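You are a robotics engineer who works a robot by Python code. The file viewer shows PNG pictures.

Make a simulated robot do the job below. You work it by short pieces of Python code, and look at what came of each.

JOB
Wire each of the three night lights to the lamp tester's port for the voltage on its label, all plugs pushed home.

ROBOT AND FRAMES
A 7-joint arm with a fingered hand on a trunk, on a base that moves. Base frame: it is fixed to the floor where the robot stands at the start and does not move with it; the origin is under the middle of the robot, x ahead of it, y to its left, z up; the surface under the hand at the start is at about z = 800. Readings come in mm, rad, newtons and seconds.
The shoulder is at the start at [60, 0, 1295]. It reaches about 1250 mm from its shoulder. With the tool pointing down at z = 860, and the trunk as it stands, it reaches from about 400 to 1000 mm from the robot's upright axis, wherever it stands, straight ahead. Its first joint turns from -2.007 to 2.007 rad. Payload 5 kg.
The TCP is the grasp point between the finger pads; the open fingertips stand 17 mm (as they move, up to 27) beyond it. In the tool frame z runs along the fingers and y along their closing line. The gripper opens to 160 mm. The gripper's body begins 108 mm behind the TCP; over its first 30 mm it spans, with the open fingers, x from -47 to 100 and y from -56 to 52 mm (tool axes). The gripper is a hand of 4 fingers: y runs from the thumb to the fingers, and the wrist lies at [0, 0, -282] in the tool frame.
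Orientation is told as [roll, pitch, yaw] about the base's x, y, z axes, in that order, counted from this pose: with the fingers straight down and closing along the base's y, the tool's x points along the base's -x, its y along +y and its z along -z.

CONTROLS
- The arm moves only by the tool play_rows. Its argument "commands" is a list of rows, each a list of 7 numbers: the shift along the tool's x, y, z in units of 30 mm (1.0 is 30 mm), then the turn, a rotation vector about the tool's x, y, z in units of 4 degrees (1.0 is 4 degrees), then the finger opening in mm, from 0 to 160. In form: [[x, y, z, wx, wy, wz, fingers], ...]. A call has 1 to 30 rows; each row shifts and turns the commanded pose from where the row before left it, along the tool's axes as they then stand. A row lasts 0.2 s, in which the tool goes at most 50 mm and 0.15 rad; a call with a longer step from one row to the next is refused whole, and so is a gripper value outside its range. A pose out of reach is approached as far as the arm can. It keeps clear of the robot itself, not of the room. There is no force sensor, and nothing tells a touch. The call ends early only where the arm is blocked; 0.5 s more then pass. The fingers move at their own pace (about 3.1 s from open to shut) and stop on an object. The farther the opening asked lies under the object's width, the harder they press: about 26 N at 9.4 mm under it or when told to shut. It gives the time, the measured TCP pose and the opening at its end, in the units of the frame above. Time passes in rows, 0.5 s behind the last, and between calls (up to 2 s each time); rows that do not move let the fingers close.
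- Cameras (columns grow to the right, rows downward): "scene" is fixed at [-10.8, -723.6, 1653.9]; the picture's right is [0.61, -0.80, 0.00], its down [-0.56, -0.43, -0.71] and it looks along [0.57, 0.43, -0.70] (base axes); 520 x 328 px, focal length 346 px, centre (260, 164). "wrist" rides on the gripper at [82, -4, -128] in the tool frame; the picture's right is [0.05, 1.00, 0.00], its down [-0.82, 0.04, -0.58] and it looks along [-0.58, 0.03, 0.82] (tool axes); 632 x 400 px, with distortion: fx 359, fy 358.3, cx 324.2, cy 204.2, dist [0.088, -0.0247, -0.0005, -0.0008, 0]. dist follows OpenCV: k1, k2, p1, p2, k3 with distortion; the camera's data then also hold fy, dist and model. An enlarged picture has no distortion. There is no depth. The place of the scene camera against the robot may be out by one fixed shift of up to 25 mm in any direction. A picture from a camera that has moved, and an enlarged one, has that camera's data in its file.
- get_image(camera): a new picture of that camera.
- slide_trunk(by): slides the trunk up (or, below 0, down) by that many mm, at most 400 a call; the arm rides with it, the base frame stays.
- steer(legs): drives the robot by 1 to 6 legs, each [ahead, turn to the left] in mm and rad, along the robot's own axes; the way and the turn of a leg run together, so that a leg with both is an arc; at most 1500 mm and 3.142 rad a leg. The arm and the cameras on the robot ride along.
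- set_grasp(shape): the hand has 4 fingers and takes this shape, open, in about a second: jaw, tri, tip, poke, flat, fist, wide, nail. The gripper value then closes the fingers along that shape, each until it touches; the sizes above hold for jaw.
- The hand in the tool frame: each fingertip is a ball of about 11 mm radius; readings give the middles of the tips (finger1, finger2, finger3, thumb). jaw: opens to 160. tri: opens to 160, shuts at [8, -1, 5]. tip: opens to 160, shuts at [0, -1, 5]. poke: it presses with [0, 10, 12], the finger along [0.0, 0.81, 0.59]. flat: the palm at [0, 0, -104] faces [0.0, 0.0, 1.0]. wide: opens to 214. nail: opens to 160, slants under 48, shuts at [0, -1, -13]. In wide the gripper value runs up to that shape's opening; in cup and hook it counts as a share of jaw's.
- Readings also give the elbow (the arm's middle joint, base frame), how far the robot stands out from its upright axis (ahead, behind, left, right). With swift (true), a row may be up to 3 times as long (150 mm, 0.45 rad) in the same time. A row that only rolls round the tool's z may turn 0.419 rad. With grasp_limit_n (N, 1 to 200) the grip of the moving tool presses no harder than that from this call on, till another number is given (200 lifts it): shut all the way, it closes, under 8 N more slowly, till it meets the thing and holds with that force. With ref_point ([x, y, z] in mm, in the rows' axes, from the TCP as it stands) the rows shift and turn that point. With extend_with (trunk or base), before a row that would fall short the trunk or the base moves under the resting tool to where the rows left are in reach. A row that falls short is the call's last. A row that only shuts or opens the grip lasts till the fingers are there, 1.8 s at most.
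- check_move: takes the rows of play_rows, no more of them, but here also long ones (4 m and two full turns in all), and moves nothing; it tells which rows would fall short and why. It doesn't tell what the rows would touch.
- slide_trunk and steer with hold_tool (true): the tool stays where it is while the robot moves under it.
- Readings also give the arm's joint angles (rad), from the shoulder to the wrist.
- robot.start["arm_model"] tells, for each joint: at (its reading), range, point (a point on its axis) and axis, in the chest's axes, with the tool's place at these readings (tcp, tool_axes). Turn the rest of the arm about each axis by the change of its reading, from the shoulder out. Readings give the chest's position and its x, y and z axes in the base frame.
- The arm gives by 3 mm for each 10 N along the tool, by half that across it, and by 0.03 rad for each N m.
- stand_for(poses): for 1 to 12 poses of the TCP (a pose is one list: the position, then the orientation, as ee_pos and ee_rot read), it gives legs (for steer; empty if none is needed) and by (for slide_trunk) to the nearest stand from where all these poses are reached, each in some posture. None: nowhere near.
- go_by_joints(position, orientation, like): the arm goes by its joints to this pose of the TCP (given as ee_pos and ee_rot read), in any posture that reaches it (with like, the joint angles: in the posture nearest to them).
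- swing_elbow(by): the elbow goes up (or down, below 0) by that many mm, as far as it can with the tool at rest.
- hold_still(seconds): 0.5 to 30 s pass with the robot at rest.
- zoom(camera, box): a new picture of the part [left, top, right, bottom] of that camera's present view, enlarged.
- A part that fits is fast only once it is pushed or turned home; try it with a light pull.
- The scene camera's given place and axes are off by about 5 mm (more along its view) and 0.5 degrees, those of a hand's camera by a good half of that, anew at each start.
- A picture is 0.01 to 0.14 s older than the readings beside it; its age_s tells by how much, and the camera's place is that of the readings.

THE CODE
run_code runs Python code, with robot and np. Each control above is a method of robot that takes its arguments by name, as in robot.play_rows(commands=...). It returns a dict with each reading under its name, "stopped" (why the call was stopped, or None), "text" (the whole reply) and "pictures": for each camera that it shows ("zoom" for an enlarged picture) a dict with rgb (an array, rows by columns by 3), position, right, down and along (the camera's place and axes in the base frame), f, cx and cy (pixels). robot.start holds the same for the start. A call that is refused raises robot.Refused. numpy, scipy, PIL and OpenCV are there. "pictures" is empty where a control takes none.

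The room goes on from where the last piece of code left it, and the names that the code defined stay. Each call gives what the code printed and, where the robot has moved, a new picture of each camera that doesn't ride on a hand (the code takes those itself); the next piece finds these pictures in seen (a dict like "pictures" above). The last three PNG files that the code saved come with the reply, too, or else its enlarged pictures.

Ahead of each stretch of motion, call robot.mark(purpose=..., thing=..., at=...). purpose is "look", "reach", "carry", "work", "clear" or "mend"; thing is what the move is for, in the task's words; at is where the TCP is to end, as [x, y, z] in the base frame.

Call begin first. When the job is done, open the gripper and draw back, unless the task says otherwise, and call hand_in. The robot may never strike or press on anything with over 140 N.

Request:
begin()

```text
The code runs in /workdir/runs/start0.
time_s: 0.0
ee_pos: [653.7, -123.1, 1159.4]
ee_rot: [0.003, 0.0, 0.0]
gripper_width: 160.4
shape: jaw
fingertips: [[30.0, 90.0, 7.1], [0.3, 89.7, 7.5], [-30.3, 89.7, 7.2], [0.1, -92.0, 4.2]]
joint angles: [0.475, 0.447, 0.335, 1.913, -0.195, 0.812, -1.606]
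elbow: [293.0, -103.5, 1725.2]
trunk travel left (down, up): [-650.0, 340.0]
robot x, y, heading: [-3.3, -2.6, 0.0]
stands out: [710.0, 310.0, 350.0, 350.0]
chest position: [0.8, 0.6, 1295.1]
chest axes: [[1.0, 0.0, -0.0001], [0.0, 1.0, 0.0], [0.0001, 0.0, 1.0]]
at 0 s; pictures: scene
```

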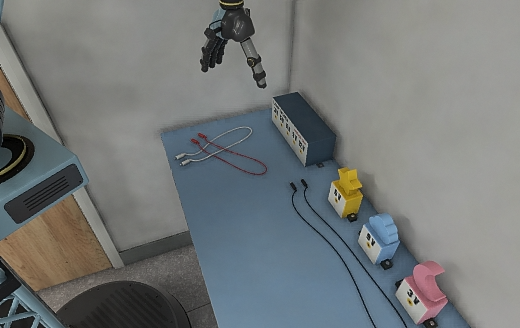

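```python
import json
print({k:v for k,v in robot.start.items() if k not in ('pictures','text')})
from PIL import Image
def save(p,name,scale=1):
    im=Image.fromarray(np.asarray(p['rgb']).astype(np.uint8))
    if scale!=1: im=im.resize((int(im.width*scale),int(im.height*scale)),Image.LANCZOS)
    im.save(name)
r=robot.get_image(camera='wrist'); w0=r['pictures']['wrist']; print({k:v for k,v in w0.items() if k!='rgb'})
save(w0,'w0.png',2)
s0=robot.get_image(camera='scene')['pictures']['scene']; print({k:v for k,v in s0.items() if k!='rgb'})
save(s0,'s0.png',3)
z=robot.zoom(camera='scene',box=[255,85,350,175])['pictures']['zoom']; print({k:v for k,v in z.items() if k!='rgb'}, z['rgb'].shape)
save(z,'z0.png')
```

```text
{'stopped': None, 'time_s': 0.0, 'ee_pos': [653.7, -123.1, 1159.4], 'ee_rot': [0.003, 0.0, 0.0], 'gripper_width': 160.4, 'shape': 'jaw', 'fingertips': [[30.0, 90.0, 7.1], [0.3, 89.7, 7.5], [-30.3, 89.7, 7.2], [0.1, -92.0, 4.2]], 'joint angles': [0.475, 0.447, 0.335, 1.913, -0.195, 0.812, -1.606], 'elbow': [293.0, -103.5, 1725.2], 'trunk travel left (down, up)': [-650.0, 340.0], 'robot x, y, heading': [-3.3, -2.6, 0.0], 'stands out': [710.0, 310.0, 350.0, 350.0], 'chest position': [0.8, 0.6, 1295.1], 'chest axes': [[1.0, 0.0, -0.0001], [0.0, 1.0, 0.0], [0.0001, 0.0, 1.0]], 'arm_model': {'at': [0.47403, 0.44698, 0.33493, 1.9134, -0.1953, 0.81228, -1.6057], 'range': [[-1.95477, 1.95477], [-0.31416, 2.70526], [-2.56563, 2.56563], [0.03491, 2.56563], [-2.86234, 2.86234], [-2.00713, 2.00713], [-3.00197, 3.00197]], 'point': [[59.9, 0.0, -99.9], [59.9, 0.0, 0.1], [117.5, -29.6, 135.1], [291.1, -102.7, 432.6], [426.9, -115.7, 362.0], [654.4, -123.4, 146.6], [654.4, -123.3, 76.6]], 'axis': [[0.0001, 0.0, -1.0], [0.4565, 0.8897, 0.0], [0.3845, -0.1973, 0.9018], [0.1675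, 0.9756, 0.1421], [0.7258, -0.0245, -0.6874], [0.0349, 0.9994, 0.0012], [0.0006, 0.0012, -1.0]], 'slides': [False, False, False, False, False, False, False], 'tcp': [654.5, -123.1, -135.1], 'tool_axes': [[-1.0, 0.0, -0.0006], [0.0, 1.0, 0.0012], [0.0006, 0.0012, -1.0]]}}
{'position': array([ 572.6, -127.1, 1287.8]), 'right': array([-0.0528,  0.9986,  0.0017]), 'down': array([0.815 , 0.0421, 0.5779]), 'along': array([ 0.5771,  0.0319, -0.8161]), 'f': 359.0, 'cx': 324.2, 'cy': 204.2, 'fy': 358.3, 'dist': array([ 0.088 , -0.0247, -0.0005, -0.0008,  0.    ]), 'model': 'radial', 'age_s': 0.029}
{'position': array([ -10.8, -723.6, 1653.9]), 'right': array([ 0.6064, -0.7952,  0.    ]), 'down': array([-0.5578, -0.4254, -0.7126]), 'along': array([ 0.5667,  0.4321, -0.7015]), 'f': 346.1, 'cx': 260.0, 'cy': 164.0, 'age_s': 0.055}
{'position': array([ -10.8, -723.6, 1653.9]), 'right': array([ 0.6064, -0.7952,  0.    ]), 'down': array([-0.5578, -0.4254, -0.7126]), 'along': array([ 0.5667,  0.4321, -0.7015]), 'f': 1261.4, 'cx': 105.1, 'cy': 287.9, 'age_s': 0.055} (328, 520, 3)
at 0 s; pictures: w0.png, s0.png, z0.png
```

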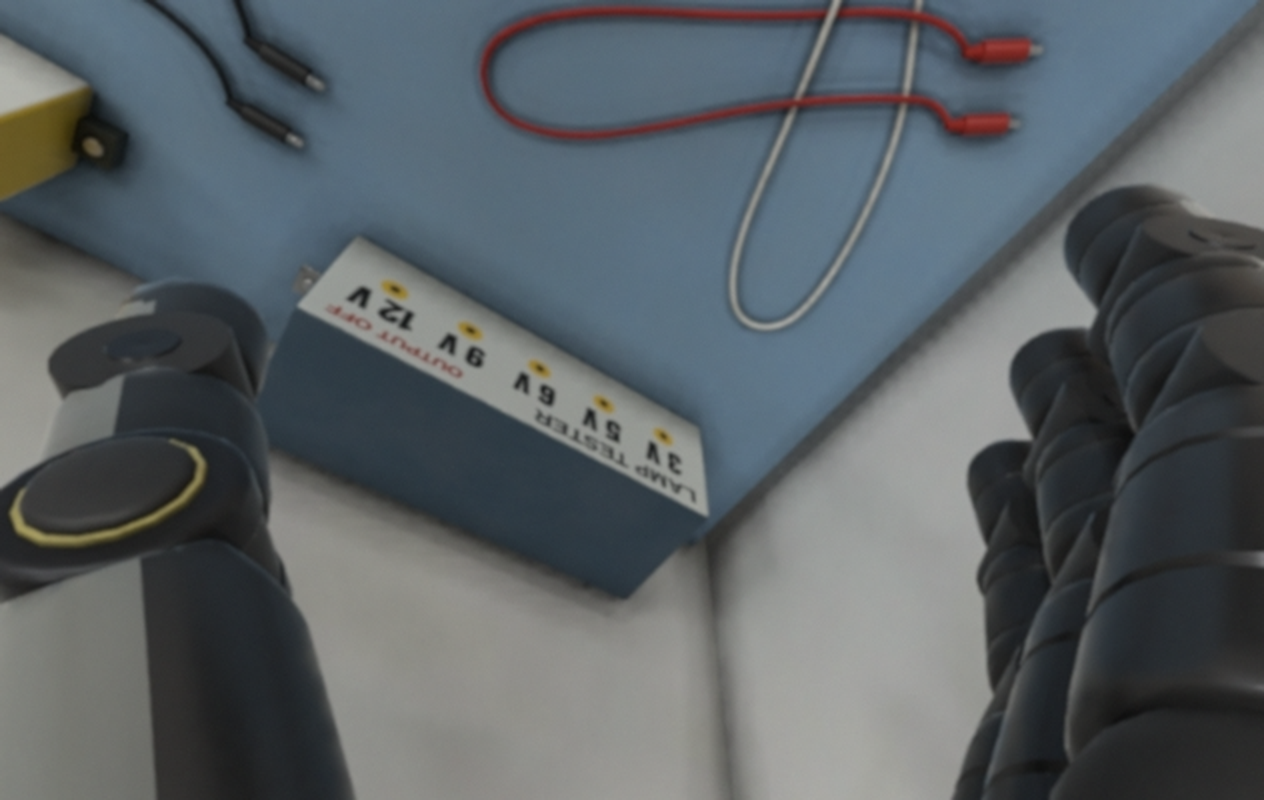

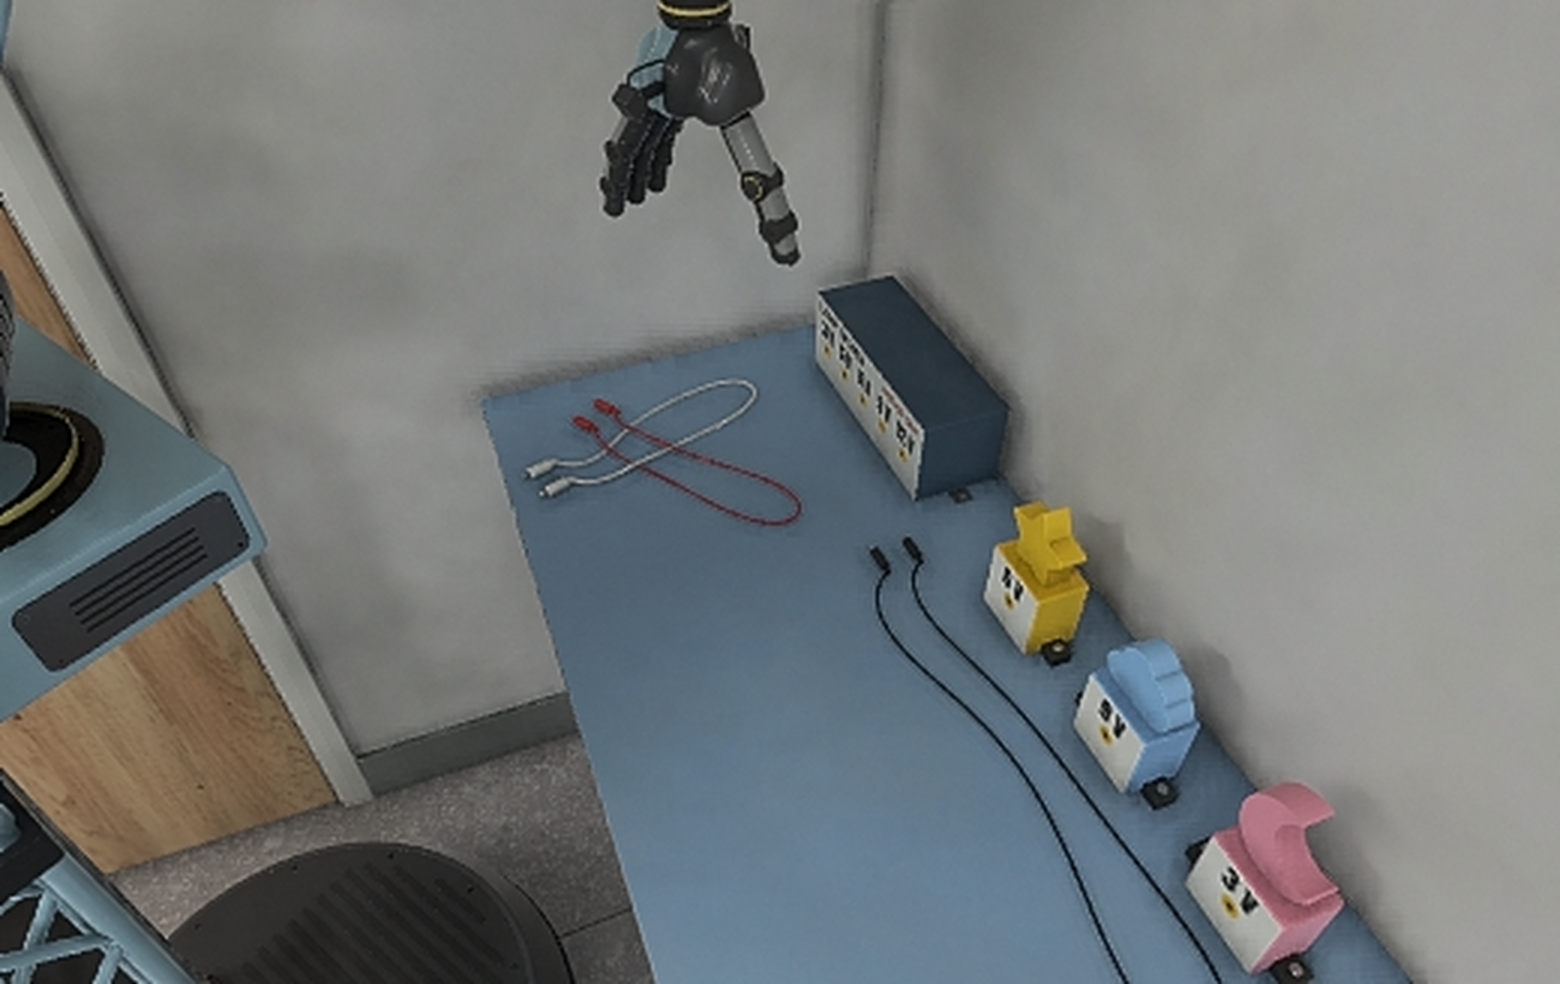

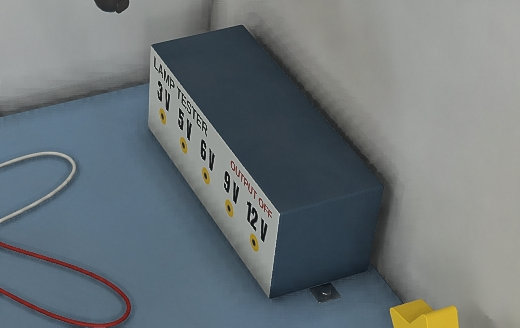

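```python
def zoom(cam,box,name=None,scale=2):
    z=robot.zoom(camera=cam,box=box)['pictures']['zoom']
    if name: save(z,name,scale)
    return z
zy=zoom('scene',[305,165,392,220],'zy.png')
zb=zoom('scene',[335,212,422,267],'zb.png')
zp=zoom('scene',[375,268,462,323],'zp.png')
```

```text
at 0 s; pictures: zy.png, zb.png, zp.png
```

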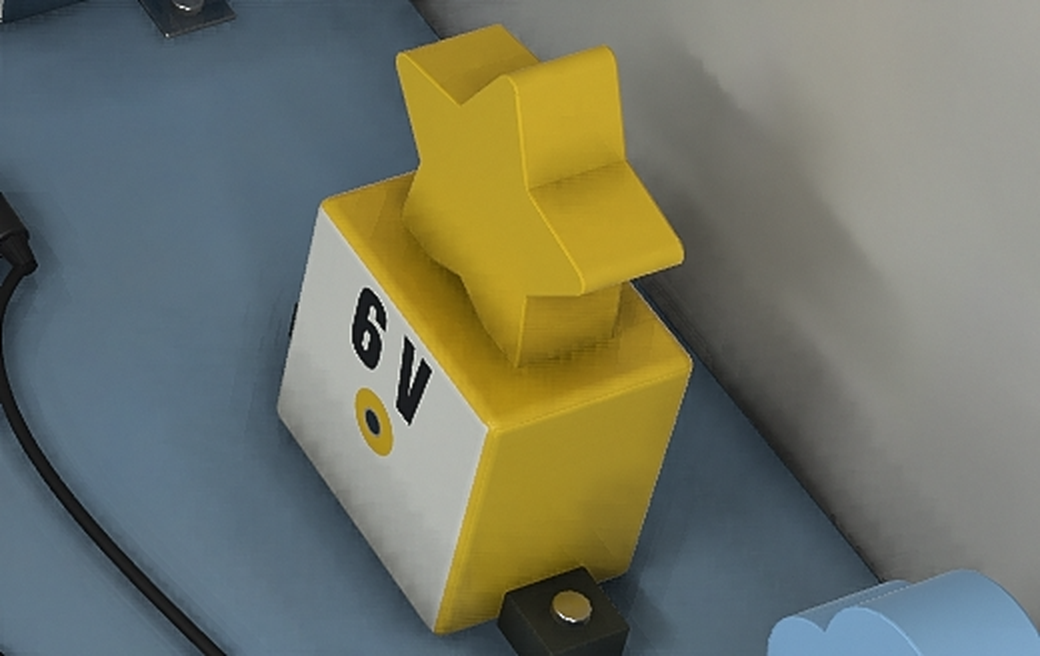

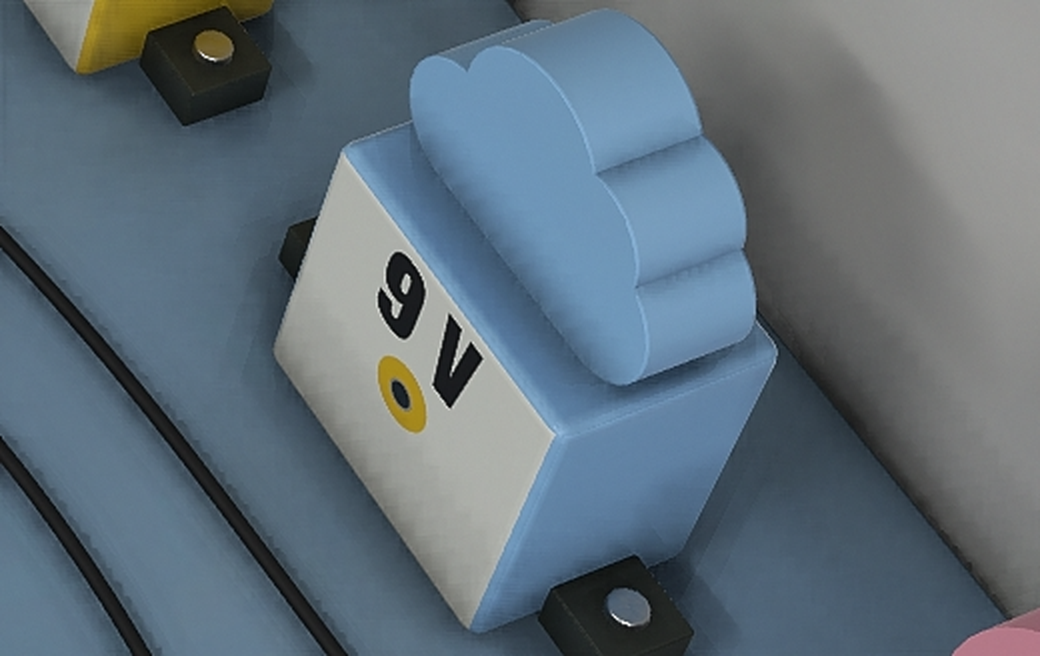

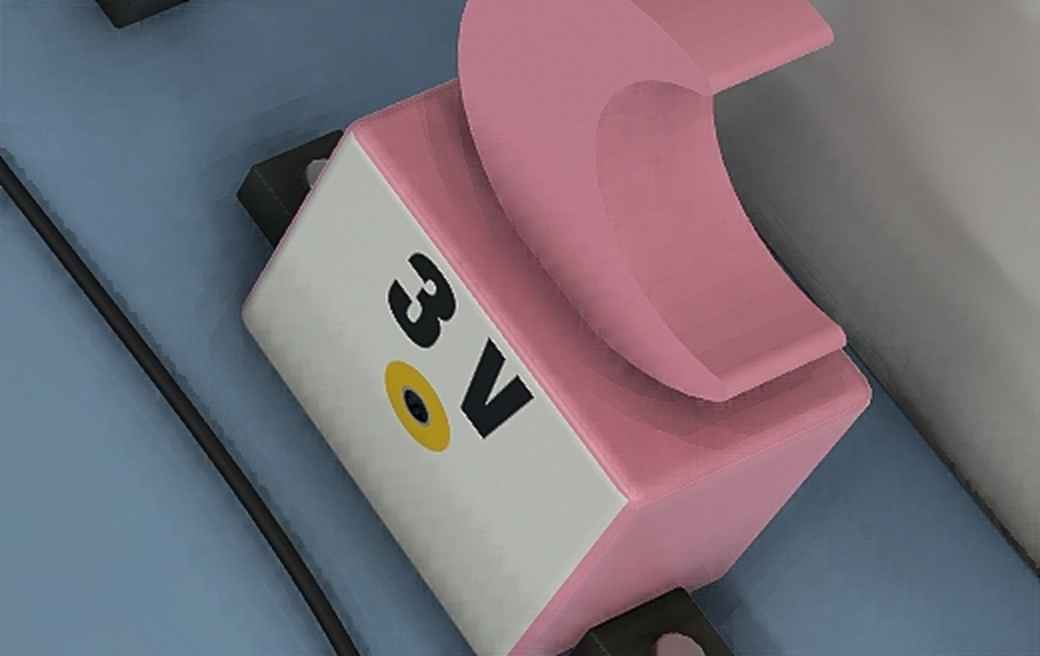

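```python
zc=zoom('scene',[165,120,252,175],'zc.png')
zk=zoom('scene',[260,160,347,215],'zk.png')
zt=zoom('scene',[250,105,337,160],'zt.png')
```

```text
at 0 s; pictures: zc.png, zk.png, zt.png
```

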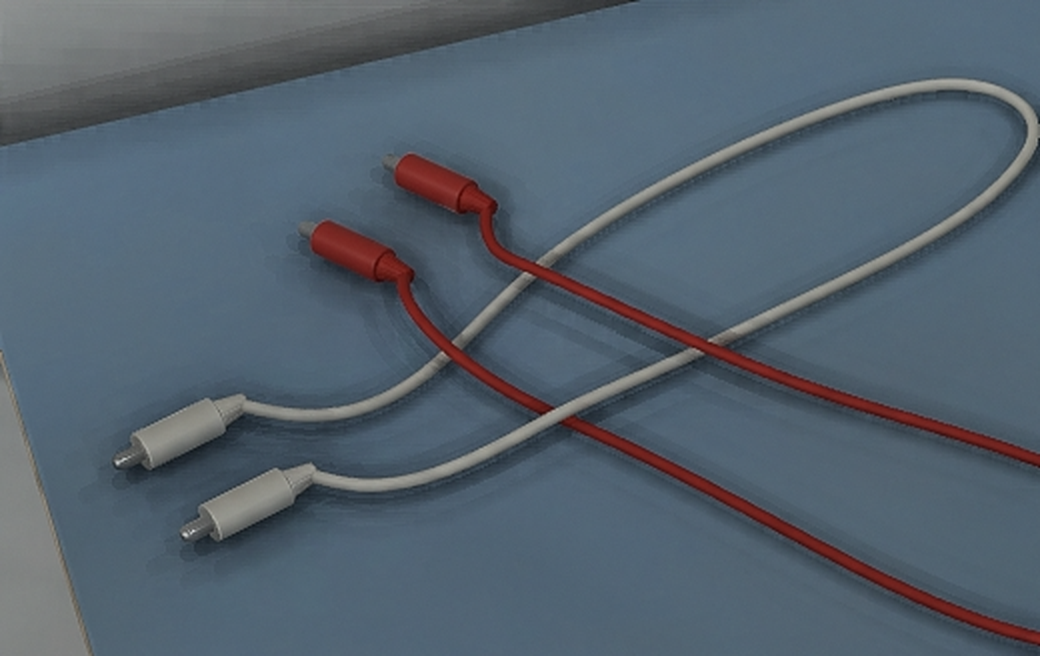

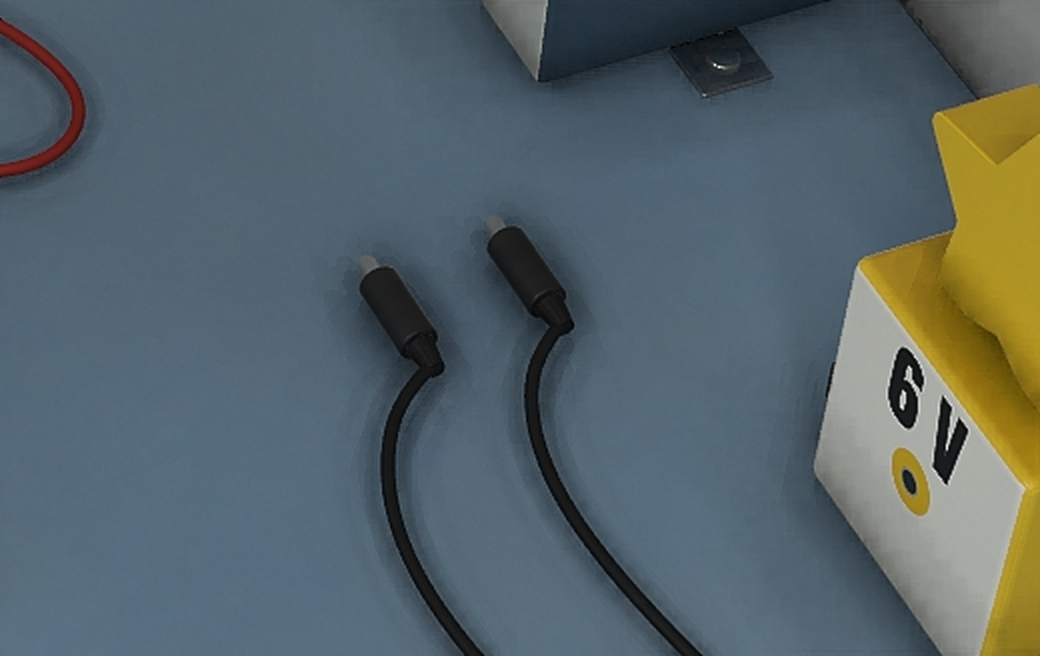

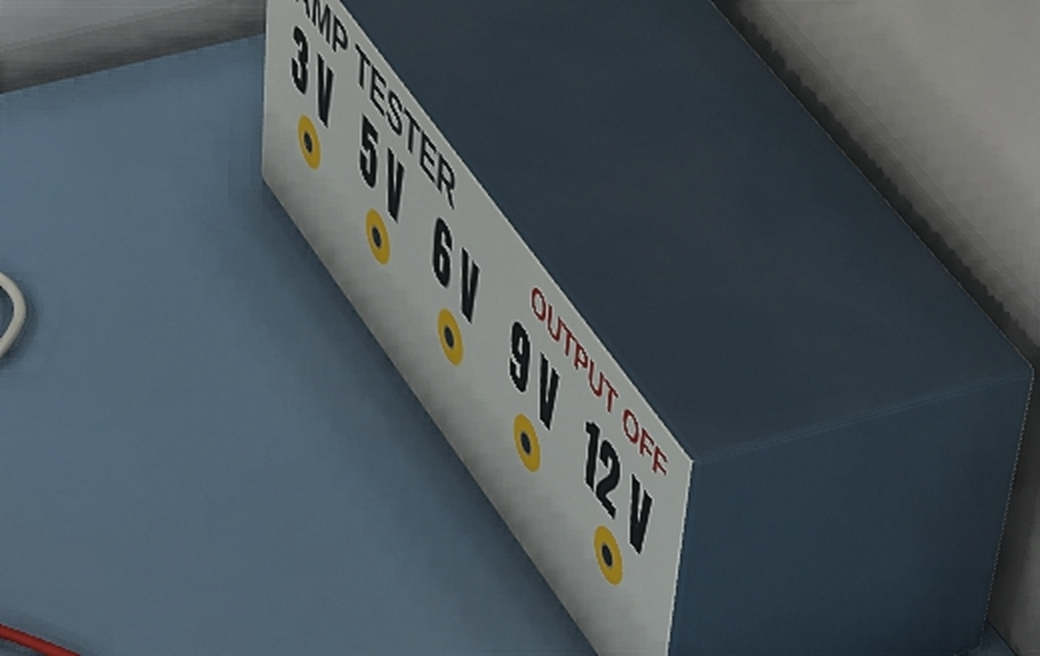

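```python
import cv2
from scipy.spatial.transform import Rotation as Rot
np.set_printoptions(precision=1,suppress=True,linewidth=150)
def ray(p,u,v):
    if p.get('dist') is not None and np.any(np.array(p['dist'])!=0):
        K=np.array([[p['f'],0,p['cx']],[0,p.get('fy',p['f']),p['cy']],[0,0,1]])
        x,y=cv2.undistortPoints(np.array([[[u,v]]],float),K,np.array(p['dist'],float))[0,0]
    else:
        x=(u-p['cx'])/p['f']; y=(v-p['cy'])/p.get('fy',p['f'])
    d=np.array(p['along'])+x*np.array(p['right'])+y*np.array(p['down'])
    return np.array(p['position'],float), d/np.linalg.norm(d)
def onz(p,u,v,z):
    o,d=ray(p,u,v); return o+d*(z-o[2])/d[2]
def proj(p,X):
    X=np.atleast_2d(np.array(X,float))-p['position']
    c=np.stack([X@p['right'],X@p['down'],X@p['along']],1)
    x=c[:,0]/c[:,2]; y=c[:,1]/c[:,2]
    if p.get('dist') is not None and np.any(np.array(p['dist'])!=0):
        k1,k2,p1,p2,k3=p['dist']; r2=x*x+y*y; s=1+k1*r2+k2*r2**2+k3*r2**3
        x,y=x*s+2*p1*x*y+p2*(r2+2*x*x), y*s+p1*(r2+2*y*y)+2*p2*x*y
    return np.stack([p['f']*x+p['cx'],p.get('fy',p['f'])*y+p['cy']],1).squeeze()
def tri(rays):
    A=np.zeros((3,3));b=np.zeros(3)
    for o,d in rays:
        M=np.eye(3)-np.outer(d,d);A+=M;b+=M@o
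    X=np.linalg.solve(A,b)
    return X,[round(float(np.linalg.norm(np.cross(X-o,d))),1) for o,d in rays]
zw1=zoom('wrist',[150,110,370,250],'zw1.png')
zw2=zoom('wrist',[420,0,560,88],'zw2.png')
zw3=zoom('wrist',[70,0,210,88],'zw3.png')
for z in (zw1,zw2,zw3): print({k:v for k,v in z.items() if k!='rgb'}, z['rgb'].shape)
pts={'3V':((308,142),(663,437)),'5V':((377,236),(603,404)),'6V':((450,337),(540,369)),'9V':((527,442),(470,331)),'12V':((608,555),(395,289))}
for k,(a,b) in pts.items():
    print(k,tri([ray(zt,a[0]/2,a[1]/2),ray(w0,b[0]/2,b[1]/2)]))
print('red tips',tri([ray(zc,387/2,160/2),ray(w0,1020/2,124/2)]),tri([ray(zc,302/2,229/2),ray(w0,1042/2,50/2)]))
print('blk tips',tri([ray(zk,492/2,219/2),ray(w0,303/2,145/2)]),tri([ray(zk,366/2,259/2),ray(w0,324/2,88/2)]))
```

```text
{'position': array([ 572.6, -127.1, 1287.8]), 'right': array([-0.1,  1. ,  0. ]), 'down': array([0.8, 0. , 0.6]), 'along': array([ 0.6,  0. , -0.8]), 'f': 1018.9, 'cx': 493.3, 'cy': 265.8, 'age_s': 0.029} (396, 632, 3)
{'position': array([ 572.6, -127.1, 1287.8]), 'right': array([-0.1,  1. ,  0. ]), 'down': array([0.8, 0. , 0.6]), 'along': array([ 0.6,  0. , -0.8]), 'f': 1643.8, 'cx': -418.2, 'cy': 909.4, 'age_s': 0.029} (396, 632, 3)
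{'position': array([ 572.6, -127.1, 1287.8]), 'right': array([-0.1,  1. ,  0. ]), 'down': array([0.8, 0. , 0.6]), 'along': array([ 0.6,  0. , -0.8]), 'f': 1640.8, 'cx': 1125.1, 'cy': 905.4, 'age_s': 0.029} (396, 632, 3)
3V (array([928.8, -92.8, 814. ]), [6.3, 6.3])
5V (array([ 896.5, -142.9,  817.2]), [5.6, 5.6])
6V (array([ 866.3, -191.6,  818.1]), [5.1, 5.1])
9V (array([ 834.7, -241. ,  821.3]), [4.6, 4.6])
12V (array([ 804. , -289.4,  822.8]), [4.0, 4.0])
red tips (array([692.8, 131.9, 765.4]), [1.7, 1.7]) (array([648.4, 127.4, 767.7]), [2.2, 2.2])
blk tips (array([ 722. , -345.2,  787.5]), [2.8, 2.8]) (array([ 686.8, -324.7,  786.7]), [2.0, 2.0])
at 0 s; pictures: zw1.png, zw2.png, zw3.png
```

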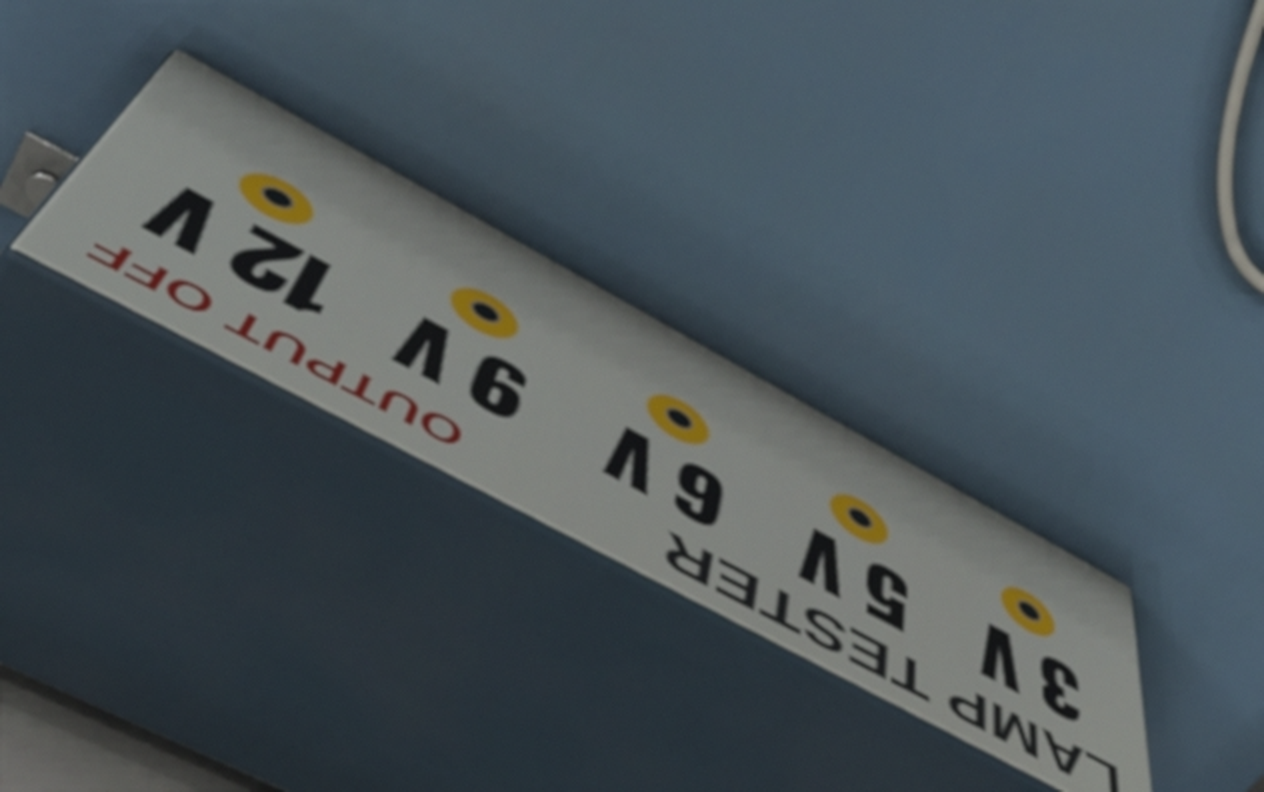

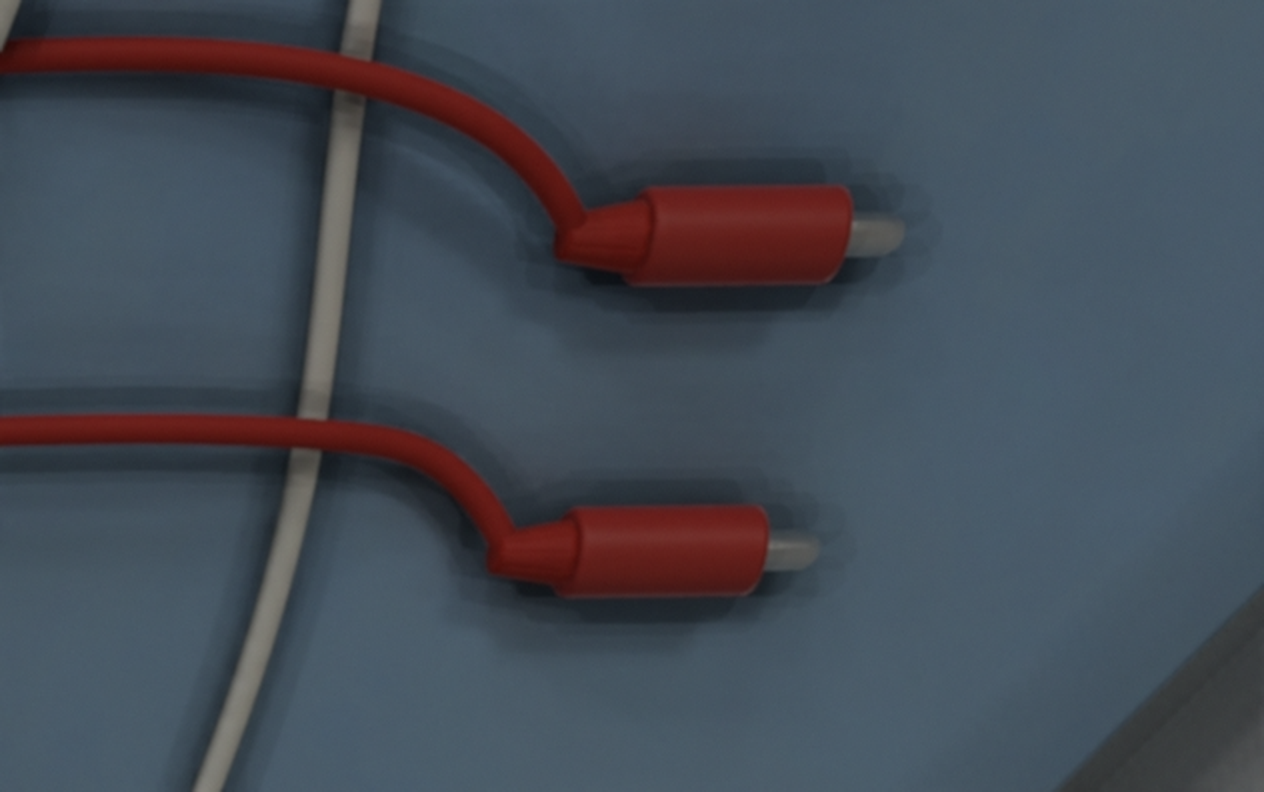

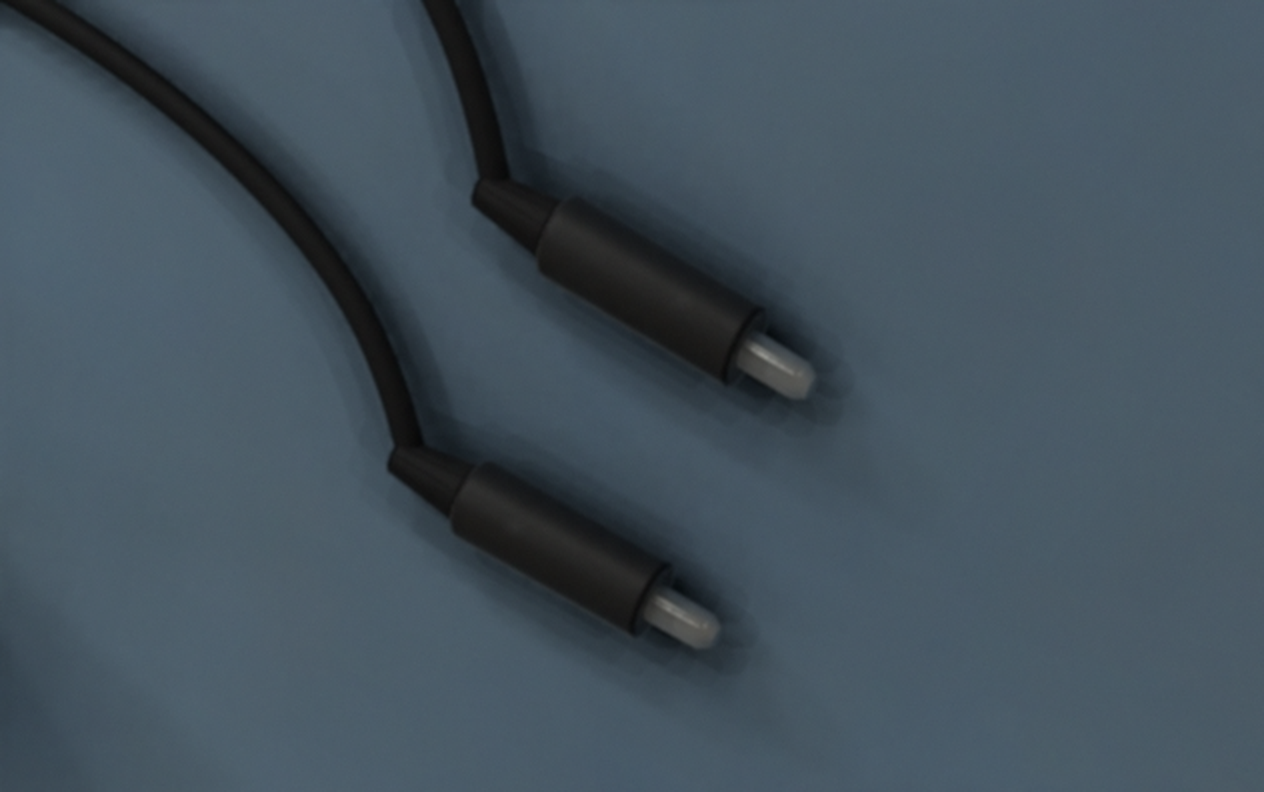

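```python
zh=zoom('scene',[190,40,277,95],'zh.png')
def Rfrom(rpy):
    return Rot.from_euler('xyz',rpy).as_matrix()@np.diag([-1.,1,-1])
R0=Rfrom(robot.start['ee_rot']); P0=np.array(robot.start['ee_pos'])
tips0=np.array(robot.start['fingertips'])@R0.T+P0
print(tips0); print(proj(zh,tips0)*2); print(proj(w0,tips0)*2)
print(np.round(R0.T@(w0['position']-P0),2), [ (R0.T@w0[k]).round(4).tolist() for k in ('right','down','along')])
zy2=zoom('wrist',[0,0,140,110],'zy2.png')
zt2=zoom('scene',[262,82,349,137],'zt2.png')
```

```text
[[ 623.7  -33.1 1152.6]
 [ 653.4  -33.4 1152.2]
 [ 684.   -33.4 1152.5]
 [ 653.6 -215.1 1154.9]]
[[164.1 291.6]
 [248.6 246.3]
 [331.6 198.1]
 [829.6 469.8]]
[[1121.   239.4]
 [1056.9  369. ]
 [1008.6  476.3]
 [ 199.6  338.1]]
[  81.1   -3.6 -128.4] [[0.0528, 0.9986, 0.0013], [-0.815, 0.0438, -0.5778], [-0.5771, 0.0295, 0.8162]]
at 0 s; pictures: zh.png, zy2.png, zt2.png
```

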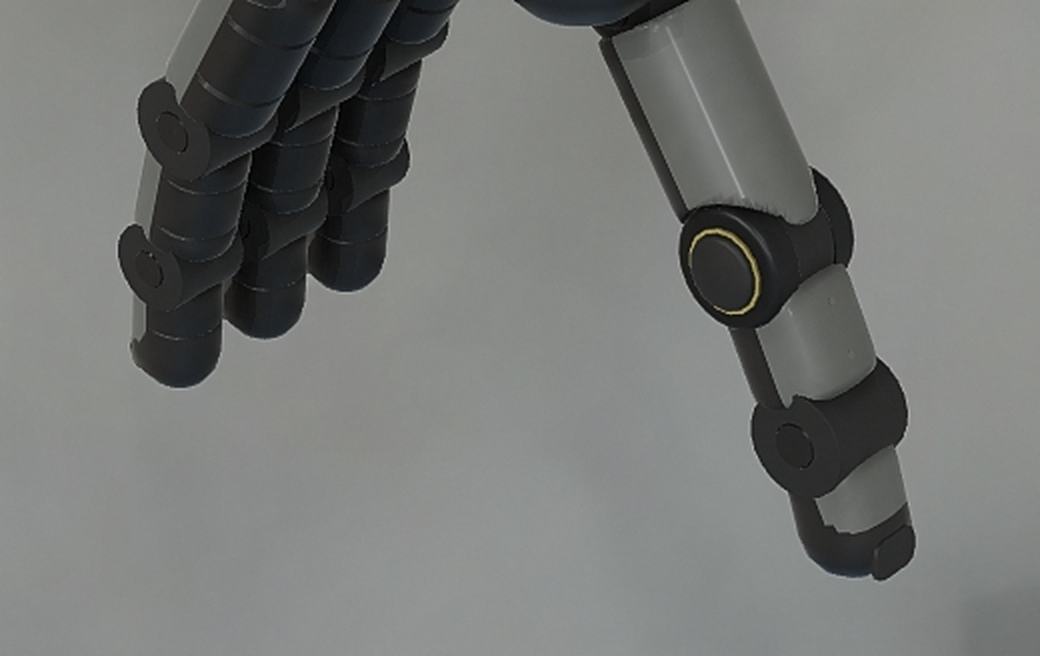

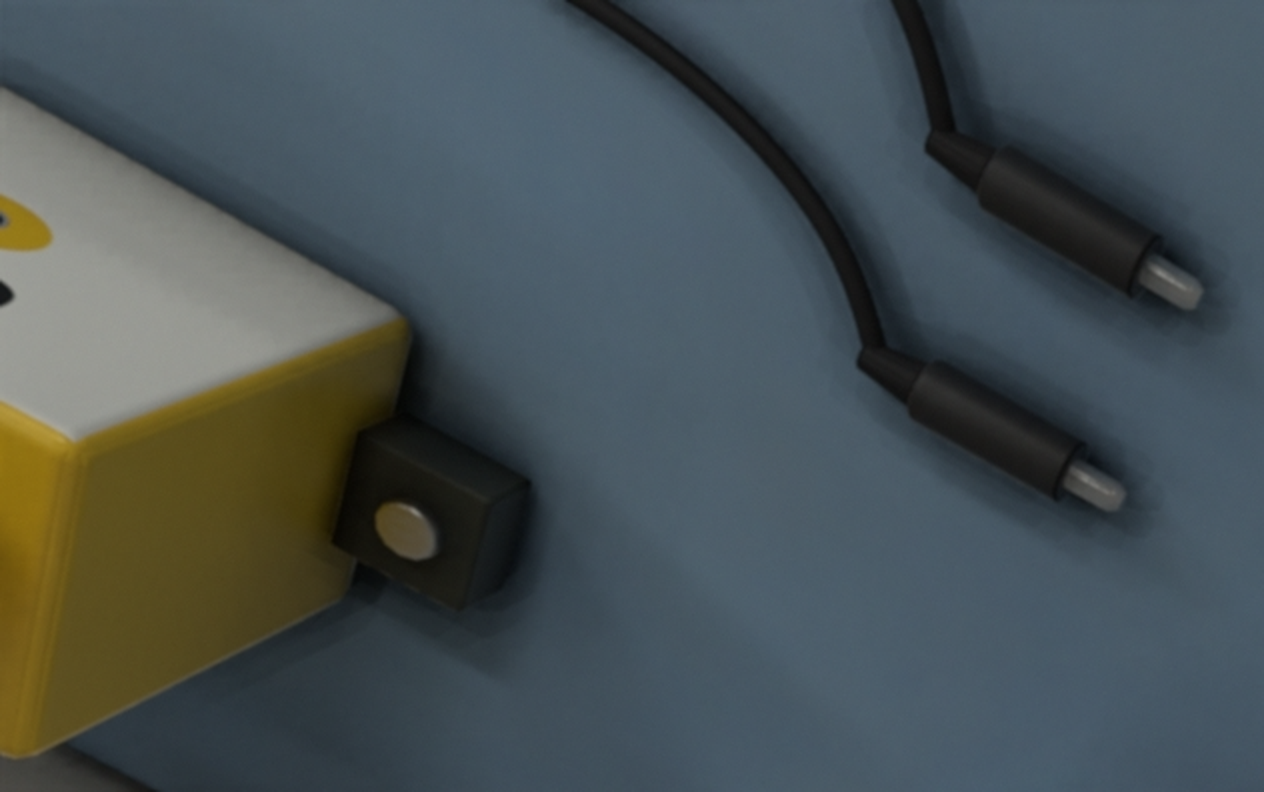

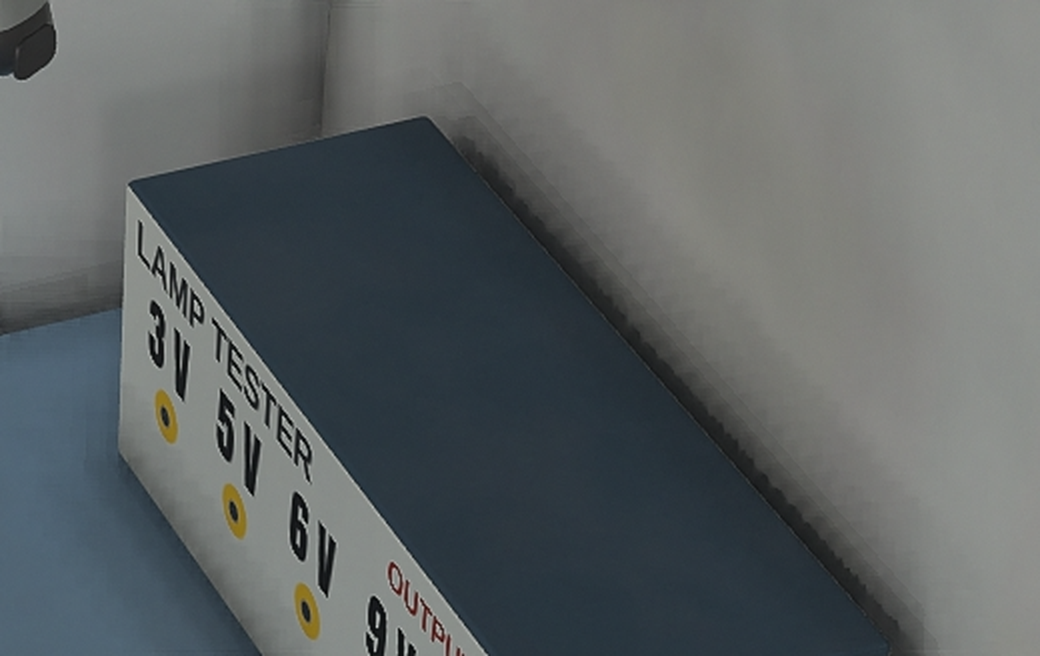

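```python
from scipy.optimize import least_squares
def is_scene(p): return np.linalg.norm(np.array(p['position'])-s0['position'])<1
CAL={'s':np.zeros(6),'w':np.zeros(6)}
def corr(p,cal=None):
    cal=cal or CAL
    d=cal['s'] if is_scene(p) else cal['w']
    C=np.stack([p['right'],p['down'],p['along']],1)
    q={k:v for k,v in p.items()}
    q['position']=np.array(p['position'])+C@d[:3]
    C2=C@Rot.from_rotvec(d[3:]).as_matrix()
    q['right'],q['down'],q['along']=C2.T
    return q
# observations: (name, picture, u2, v2, sigma in px)
OBS=[]
def ob(n,p,u,v,s=1.0,sc=2): OBS.append((n,p,u/sc,v/sc,s))
for k,a,b in [('3V',(308,142),(1029,610)),('5V',(377,236),(860,517)),('6V',(450,337),(679,418)),('9V',(527,442),(485,312)),('12V',(608,555),(277,198))]:
    ob(k,zt,*a,0.7); ob(k,zw1,*b,0.7)
ob('tTR',zt,692,462); ob('tTR',zw1,12,247)
ob('tBR',zk,539,80); ob('tBR',zw1,177,50)
ob('tBL',zt,263,178); ob('tBL',zw1,1129,587)
ob('tTL',zt2,128,185); ob('tTL',w0,707,515,0.7)
ob('tTLb',zt2,428,117); ob('tTLb',w0,626,599,0.7)
ob('R1',zc,389,161,1.5); ob('R1',zw2,805,550,1.5)
ob('R2',zc,304,230,1.5); ob('R2',zw2,890,234,1.5)
ob('R1e',zc,491,208,1.5); ob('R1e',zw2,500,555,1.5)
ob('R2e',zc,407,276,1.5); ob('R2e',zw2,568,242,1.5)
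ob('K1',zk,494,222,1.5); ob('K1',zw3,702,631,1.5)
ob('K2',zk,368,263,1.5); ob('K2',zw3,797,381,1.5)
ob('K1e',zk,565,325,1.5); ob('K1e',zw3,402,460,1.5)
ob('K2e',zk,435,368,1.5); ob('K2e',zw3,485,193,1.5)
ob('yTL',zy,320,207,1.5); ob('yTL',zy2,75,440,1.5)
ob('yBL',zy,277,411,2); ob('yBL',zy2,405,315,2)
ob('screw',zk,725,59); ob('screw',zw1,41,183)
KNOWN={}
for i,(u,v) in enumerate([(180,346),(266,297),(348,253),(850,531)]):
    KNOWN['tip%d'%i]=tips0[i]; ob('tip%d'%i,zh,u,v,2)
for i,(u,v) in enumerate([(1131,243),(1064,378),(1014,482),(200,341)]):
    ob('tip%d'%i,w0,u,v,3)
SAME=[['3V','5V','6V','9V','12V'],['R1','R2','K1','K2'],['tBR','tBL','yBL'],['tTR','tTL','tTLb']]
def bundle(verbose=True):
    names=sorted({o[0] for o in OBS if o[0] not in KNOWN and sum(q[0]==o[0] for q in OBS)>1})
    X0=[tri([ray(corr(o[1]),o[2],o[3]) for o in OBS if o[0]==n])[0] for n in names]
    def res(x,det=False):
        cal={'s':x[:6],'w':x[6:12]}; P=dict(zip(names,x[12:].reshape(-1,3))); P.update(KNOWN)
        r=[]; cache={}; dd=[]
        for n,p,u,v,s in OBS:
            if n not in P: continue
            if id(p) not in cache: cache[id(p)]=corr(p,cal)
            e=proj(cache[id(p)],P[n])-[u,v]; r+=list(e/s); dd.append((n,e))
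        r+=list(x[:3]/15)+list(x[3:6]/0.009)+list(x[6:9]/3)+list(x[9:12]/0.005)
        for g in SAME:
            zz=np.array([P[n][2] for n in g if n in P]); r+=list((zz-zz.mean())/0.4)
        return (P,dd) if det else np.array(r)
    s=least_squares(res,np.r_[CAL['s'],CAL['w'],np.ravel(X0)],x_scale=np.r_[[1]*3,[.001]*3,[1]*3,[.001]*3,np.ones(3*len(names))])
    CAL['s']=s.x[:6];CAL['w']=s.x[6:12]
    P,dd=res(s.x,True)
    if verbose:
        print('cost',s.cost,'s',CAL['s'][:3],np.degrees(CAL['s'][3:]).round(2).tolist(),'w',CAL['w'][:3],np.degrees(CAL['w'][3:]).round(2).tolist())
        for n in P: print(n,P[n],[e.round(1).tolist() for m,e in dd if m==n])
    return P
PT=bundle()
```

```text
cost 8.198225955885698 s [-9.5 -3.1  7.9] [0.67, 0.27, 0.04] w [-1.7 -0.9  1. ] [0.07, 0.3, -0.18]
12V [ 796.7 -282.9  844. ] [[0.1, -0.1], [0.0, -0.1]]
3V [909.8 -95.5 844. ] [[0.2, -0.2], [0.1, -0.2]]
5V [ 881.5 -142.3  844. ] [[-0.0, 0.1], [0.0, 0.1]]
6V [ 853.3 -189.3  843.9] [[-0.1, -0.2], [-0.1, -0.0]]
9V [ 825.1 -236.1  844. ] [[-0.1, 0.2], [0.0, 0.1]]
K1 [ 717.1 -338.5  808.1] [[0.2, 0.7], [0.2, 0.1]]
K1e [ 696.  -374.8  808.3] [[0.2, -0.2], [0.1, -0.1]]
K2 [ 682.6 -318.6  808. ] [[0.0, 0.1], [0.0, 0.0]]
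K2e [ 661.3 -354.9  808.3] [[0.7, -0.4], [0.2, -0.3]]
R1 [679.4 110.2 808. ] [[-0.0, -0.2], [-0.0, -0.1]]
R1e [682.8  68.  807. ] [[0.2, 0.0], [0.1, -0.0]]
R2 [638.9 107.5 808. ] [[0.6, -1.2], [-0.0, -0.4]]
R2e [642.6  65.4 806.9] [[1.0, 0.1], [0.3, -0.1]]
screw [ 815.4 -356.   806.5] [[-0.9, 0.8], [-0.4, 0.9]]
tBL [930.3 -63.8 803.5] [[-0.1, -0.9], [-0.3, -0.4]]
tBR [ 778.  -315.9  803.7] [[-0.1, 0.3], [0.0, 0.2]]
tTL [929.5 -64.  909.9] [[0.0, 0.4], [0.1, 0.3]]
tTLb [1023.  -118.9  909.8] [[-0.3, 0.1], [-0.3, 0.3]]
tTR [ 777.5 -315.7  909.9] [[0.1, -0.1], [0.1, -0.1]]
yBL [ 694.6 -453.9  803.7] [[0.2, 0.6], [0.3, 0.1]]
yTL [ 694.4 -453.7  884.2] [[0.3, -0.3], [0.1, -0.2]]
tip0 [ 623.7  -33.1 1152.6] [[-0.4, 0.3], [-1.5, 1.5]]
tip1 [ 653.4  -33.4 1152.2] [[-1.2, 2.1], [-0.9, -1.3]]
tip2 [ 684.   -33.4 1152.5] [[-0.7, 0.1], [-0.7, 0.2]]
tip3 [ 653.6 -215.1 1154.9] [[0.5, -2.5], [-0.2, 0.3]]
at 0 s; pictures: none, as the robot has not moved
```

```python
def C(p): return corr(p)
def g(p,u,v,z): return onz(C(p),u/2,v/2,z)
print('yellow BL,BR',g(zy,277,411,803.7),g(zy,436,631,803.7),'TL,TR',g(zy,320,207,884.2),g(zy,489,429,884.2))
print('blue BL,BR',g(zb,274,353,803.7),g(zb,468,629,803.7),'TL,TR',g(zb,342,152,884.2),g(zb,555,434,884.2))
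print('pink BL',g(zp,243,316,803.7),'TL,TR',g(zp,353,132,884.2),g(zp,627,500,884.2))
def onplane(p,u,v,A,n):
    o,d=ray(C(p),u/2,v/2); return o+d*((A-o)@n)/(d@n)
LP={}
for nm,p,a,b,c in [('yellow',zy,(320,207),(489,429),(373,422)),('blue',zb,(342,152),(555,434),(401,394)),('pink',zp,(353,132),(627,500),(416,406))]:
    A=g(p,*a,884.2);B=g(p,*b,884.2); t=(A-B)/np.linalg.norm(A-B); n=np.array([t[1],-t[0],0])
    LP[nm]=onplane(p,*c,A,n)
    print(nm,'yaw',np.degrees(np.arctan2(n[1],n[0])),'width',np.linalg.norm(A-B),'port',LP[nm],'mid',(A+B)/2)
print('white tips',g(zc,120,462,808),g(zc,238,404,808),'|',g(zc,188,533,808),g(zc,309,474,808))
print('table corner',onz(C(s0),483/3,401/3,801),onz(C(s0),812/3,326/3,801),onz(C(s0),655/3,983/3,801),onz(C(s0),1410/3,983/3,801))
def topview(p,x0=200,x1=1150,y0=-950,y1=350,z=804,s=1.0):
    xs=np.arange(x1,x0,-1/s); ys=np.arange(y1,y0,-1/s)
    X,Y=np.meshgrid(xs,ys,indexing='ij')
    uv=proj(C(p),np.stack([X.ravel(),Y.ravel(),np.full(X.size,z)],1)).reshape(X.shape+(2,)).astype(np.float32)-0.5
    im=cv2.remap(np.asarray(p['rgb']).astype(np.uint8),uv[...,0],uv[...,1],cv2.INTER_CUBIC)
    for x in range(int(np.ceil(x0/100))*100,x1,100):
        cv2.line(im,(0,int((x1-x)*s)),(im.shape[1],int((x1-x)*s)),(255,255,0),1); cv2.putText(im,str(x),(2,int((x1-x)*s)-2),0,0.45,(255,255,0))
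    for y in range(int(np.ceil(y0/100))*100,y1,100):
        cv2.line(im,(int((y1-y)*s),0),(int((y1-y)*s),im.shape[0]),(255,255,0),1); cv2.putText(im,str(y),(int((y1-y)*s)+2,12),0,0.45,(255,255,0))
    return im
Image.fromarray(topview(s0)).save('top.png')
```

```text
yellow BL,BR [ 694.9 -453.6  803.7] [ 654.9 -521.7  803.7] TL,TR [ 694.2 -453.7  884.2] [ 653.9 -521.6  884.2]
blue BL,BR [ 607.5 -598.7  803.7] [ 566.5 -666.2  803.7] TL,TR [ 607.2 -598.2  884.2] [ 566.5 -666.2  884.2]
pink BL [ 520.3 -743.6  803.7] TL,TR [ 519.9 -743.6  884.2] [ 478.7 -811.1  884.2]
yellow yaw -30.694313136047505 width 79.01901048279035 port [ 674.7 -486.5  841.9] mid [ 674.  -487.6  884.2]
blue yaw -30.890739221635453 width 79.3116230391126 port [ 587.2 -631.6  841.7] mid [ 586.8 -632.2  884.2]
pink yaw -31.376503967260355 width 79.03034413164762 port [ 499.6 -776.8  841.3] mid [ 499.3 -777.4  884.2]
white tips [527.9  73.  808. ] [567.4  63.7 808. ] | [518.9  34.4 808. ] [558.4  24.3 808. ]
table corner [598.2 229.1 801. ] [993.7 -11.7 801. ] [ 188.9 -439.6  801. ] [ 550.3 -916.4  801. ]
at 0 s; pictures: top.png
```

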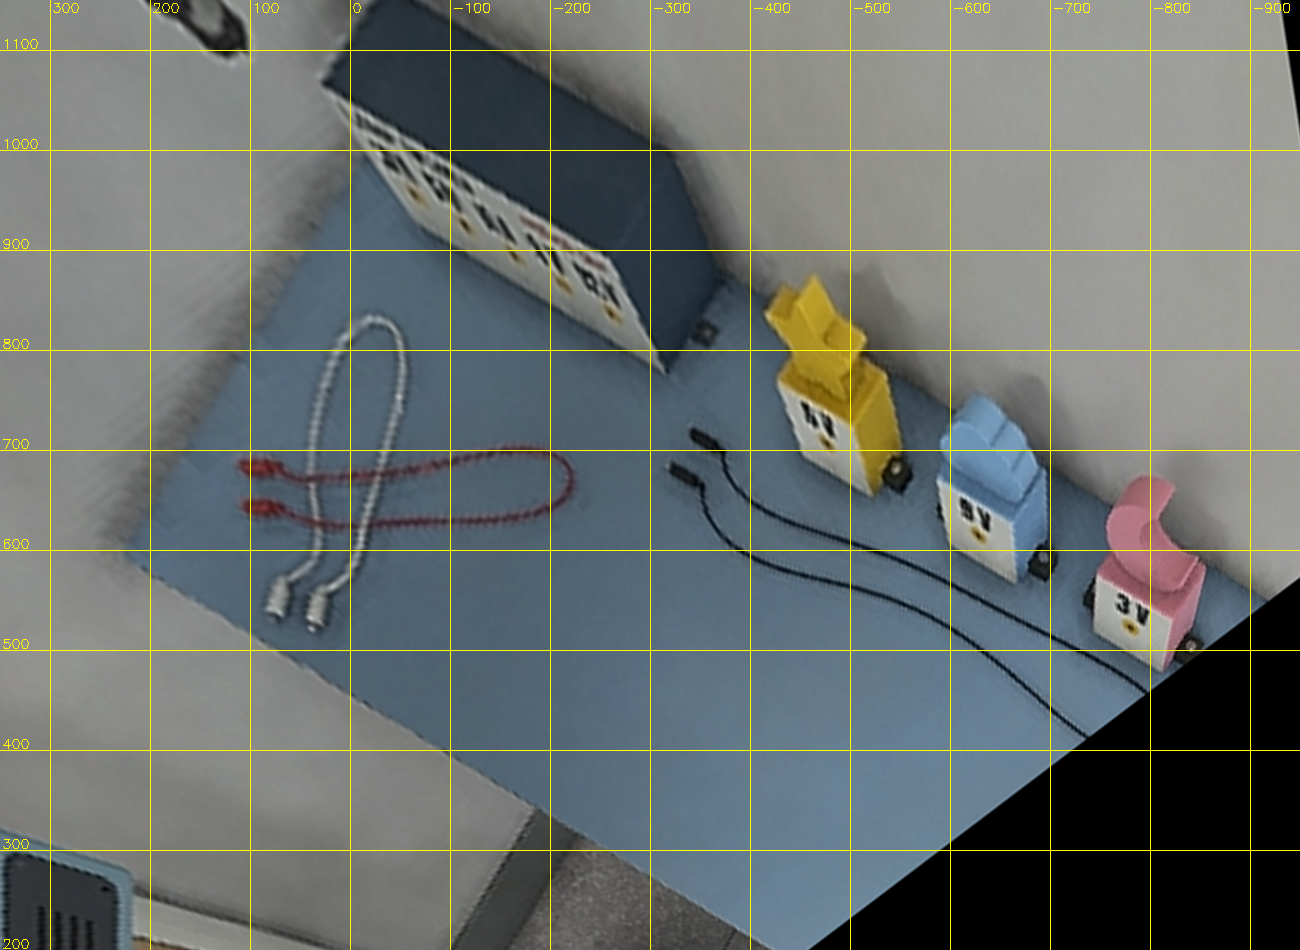

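```python
robot.mark(purpose='reach',thing='black cable plug',at=[672,-336,822])
r=robot.set_grasp(shape='nail'); print(r['text'])
last=r
zh2=zoom('scene',[170,0,310,100],'zh2.png')
w1=robot.get_image(camera='wrist')['pictures']['wrist']; save(w1,'w1.png',2)
```

```text
time_s: 0.9
ee_pos: [653.7, -123.1, 1159.4]
ee_rot: [0.003, 0.0, 0.0]
gripper_width: 160.4
shape: nail
fingertips: [[30.2, 117.9, -8.8], [0.3, 89.7, 7.5], [-29.7, 117.7, -7.8], [0.0, -92.5, 4.1]]
joint angles: [0.475, 0.447, 0.335, 1.913, -0.195, 0.812, -1.606]
elbow: [293.0, -103.5, 1725.2]
trunk travel left (down, up): [-650.0, 340.0]
robot x, y, heading: [-3.3, -2.6, 0.0]
stands out: [710.0, 310.0, 350.0, 350.0]
chest position: [0.8, 0.6, 1295.1]
chest axes: [[1.0, 0.0, -0.0001], [0.0, 1.0, 0.0], [0.0001, 0.0, 1.0]]
at 1 s; pictures: scene, zh2.png, w1.png
```

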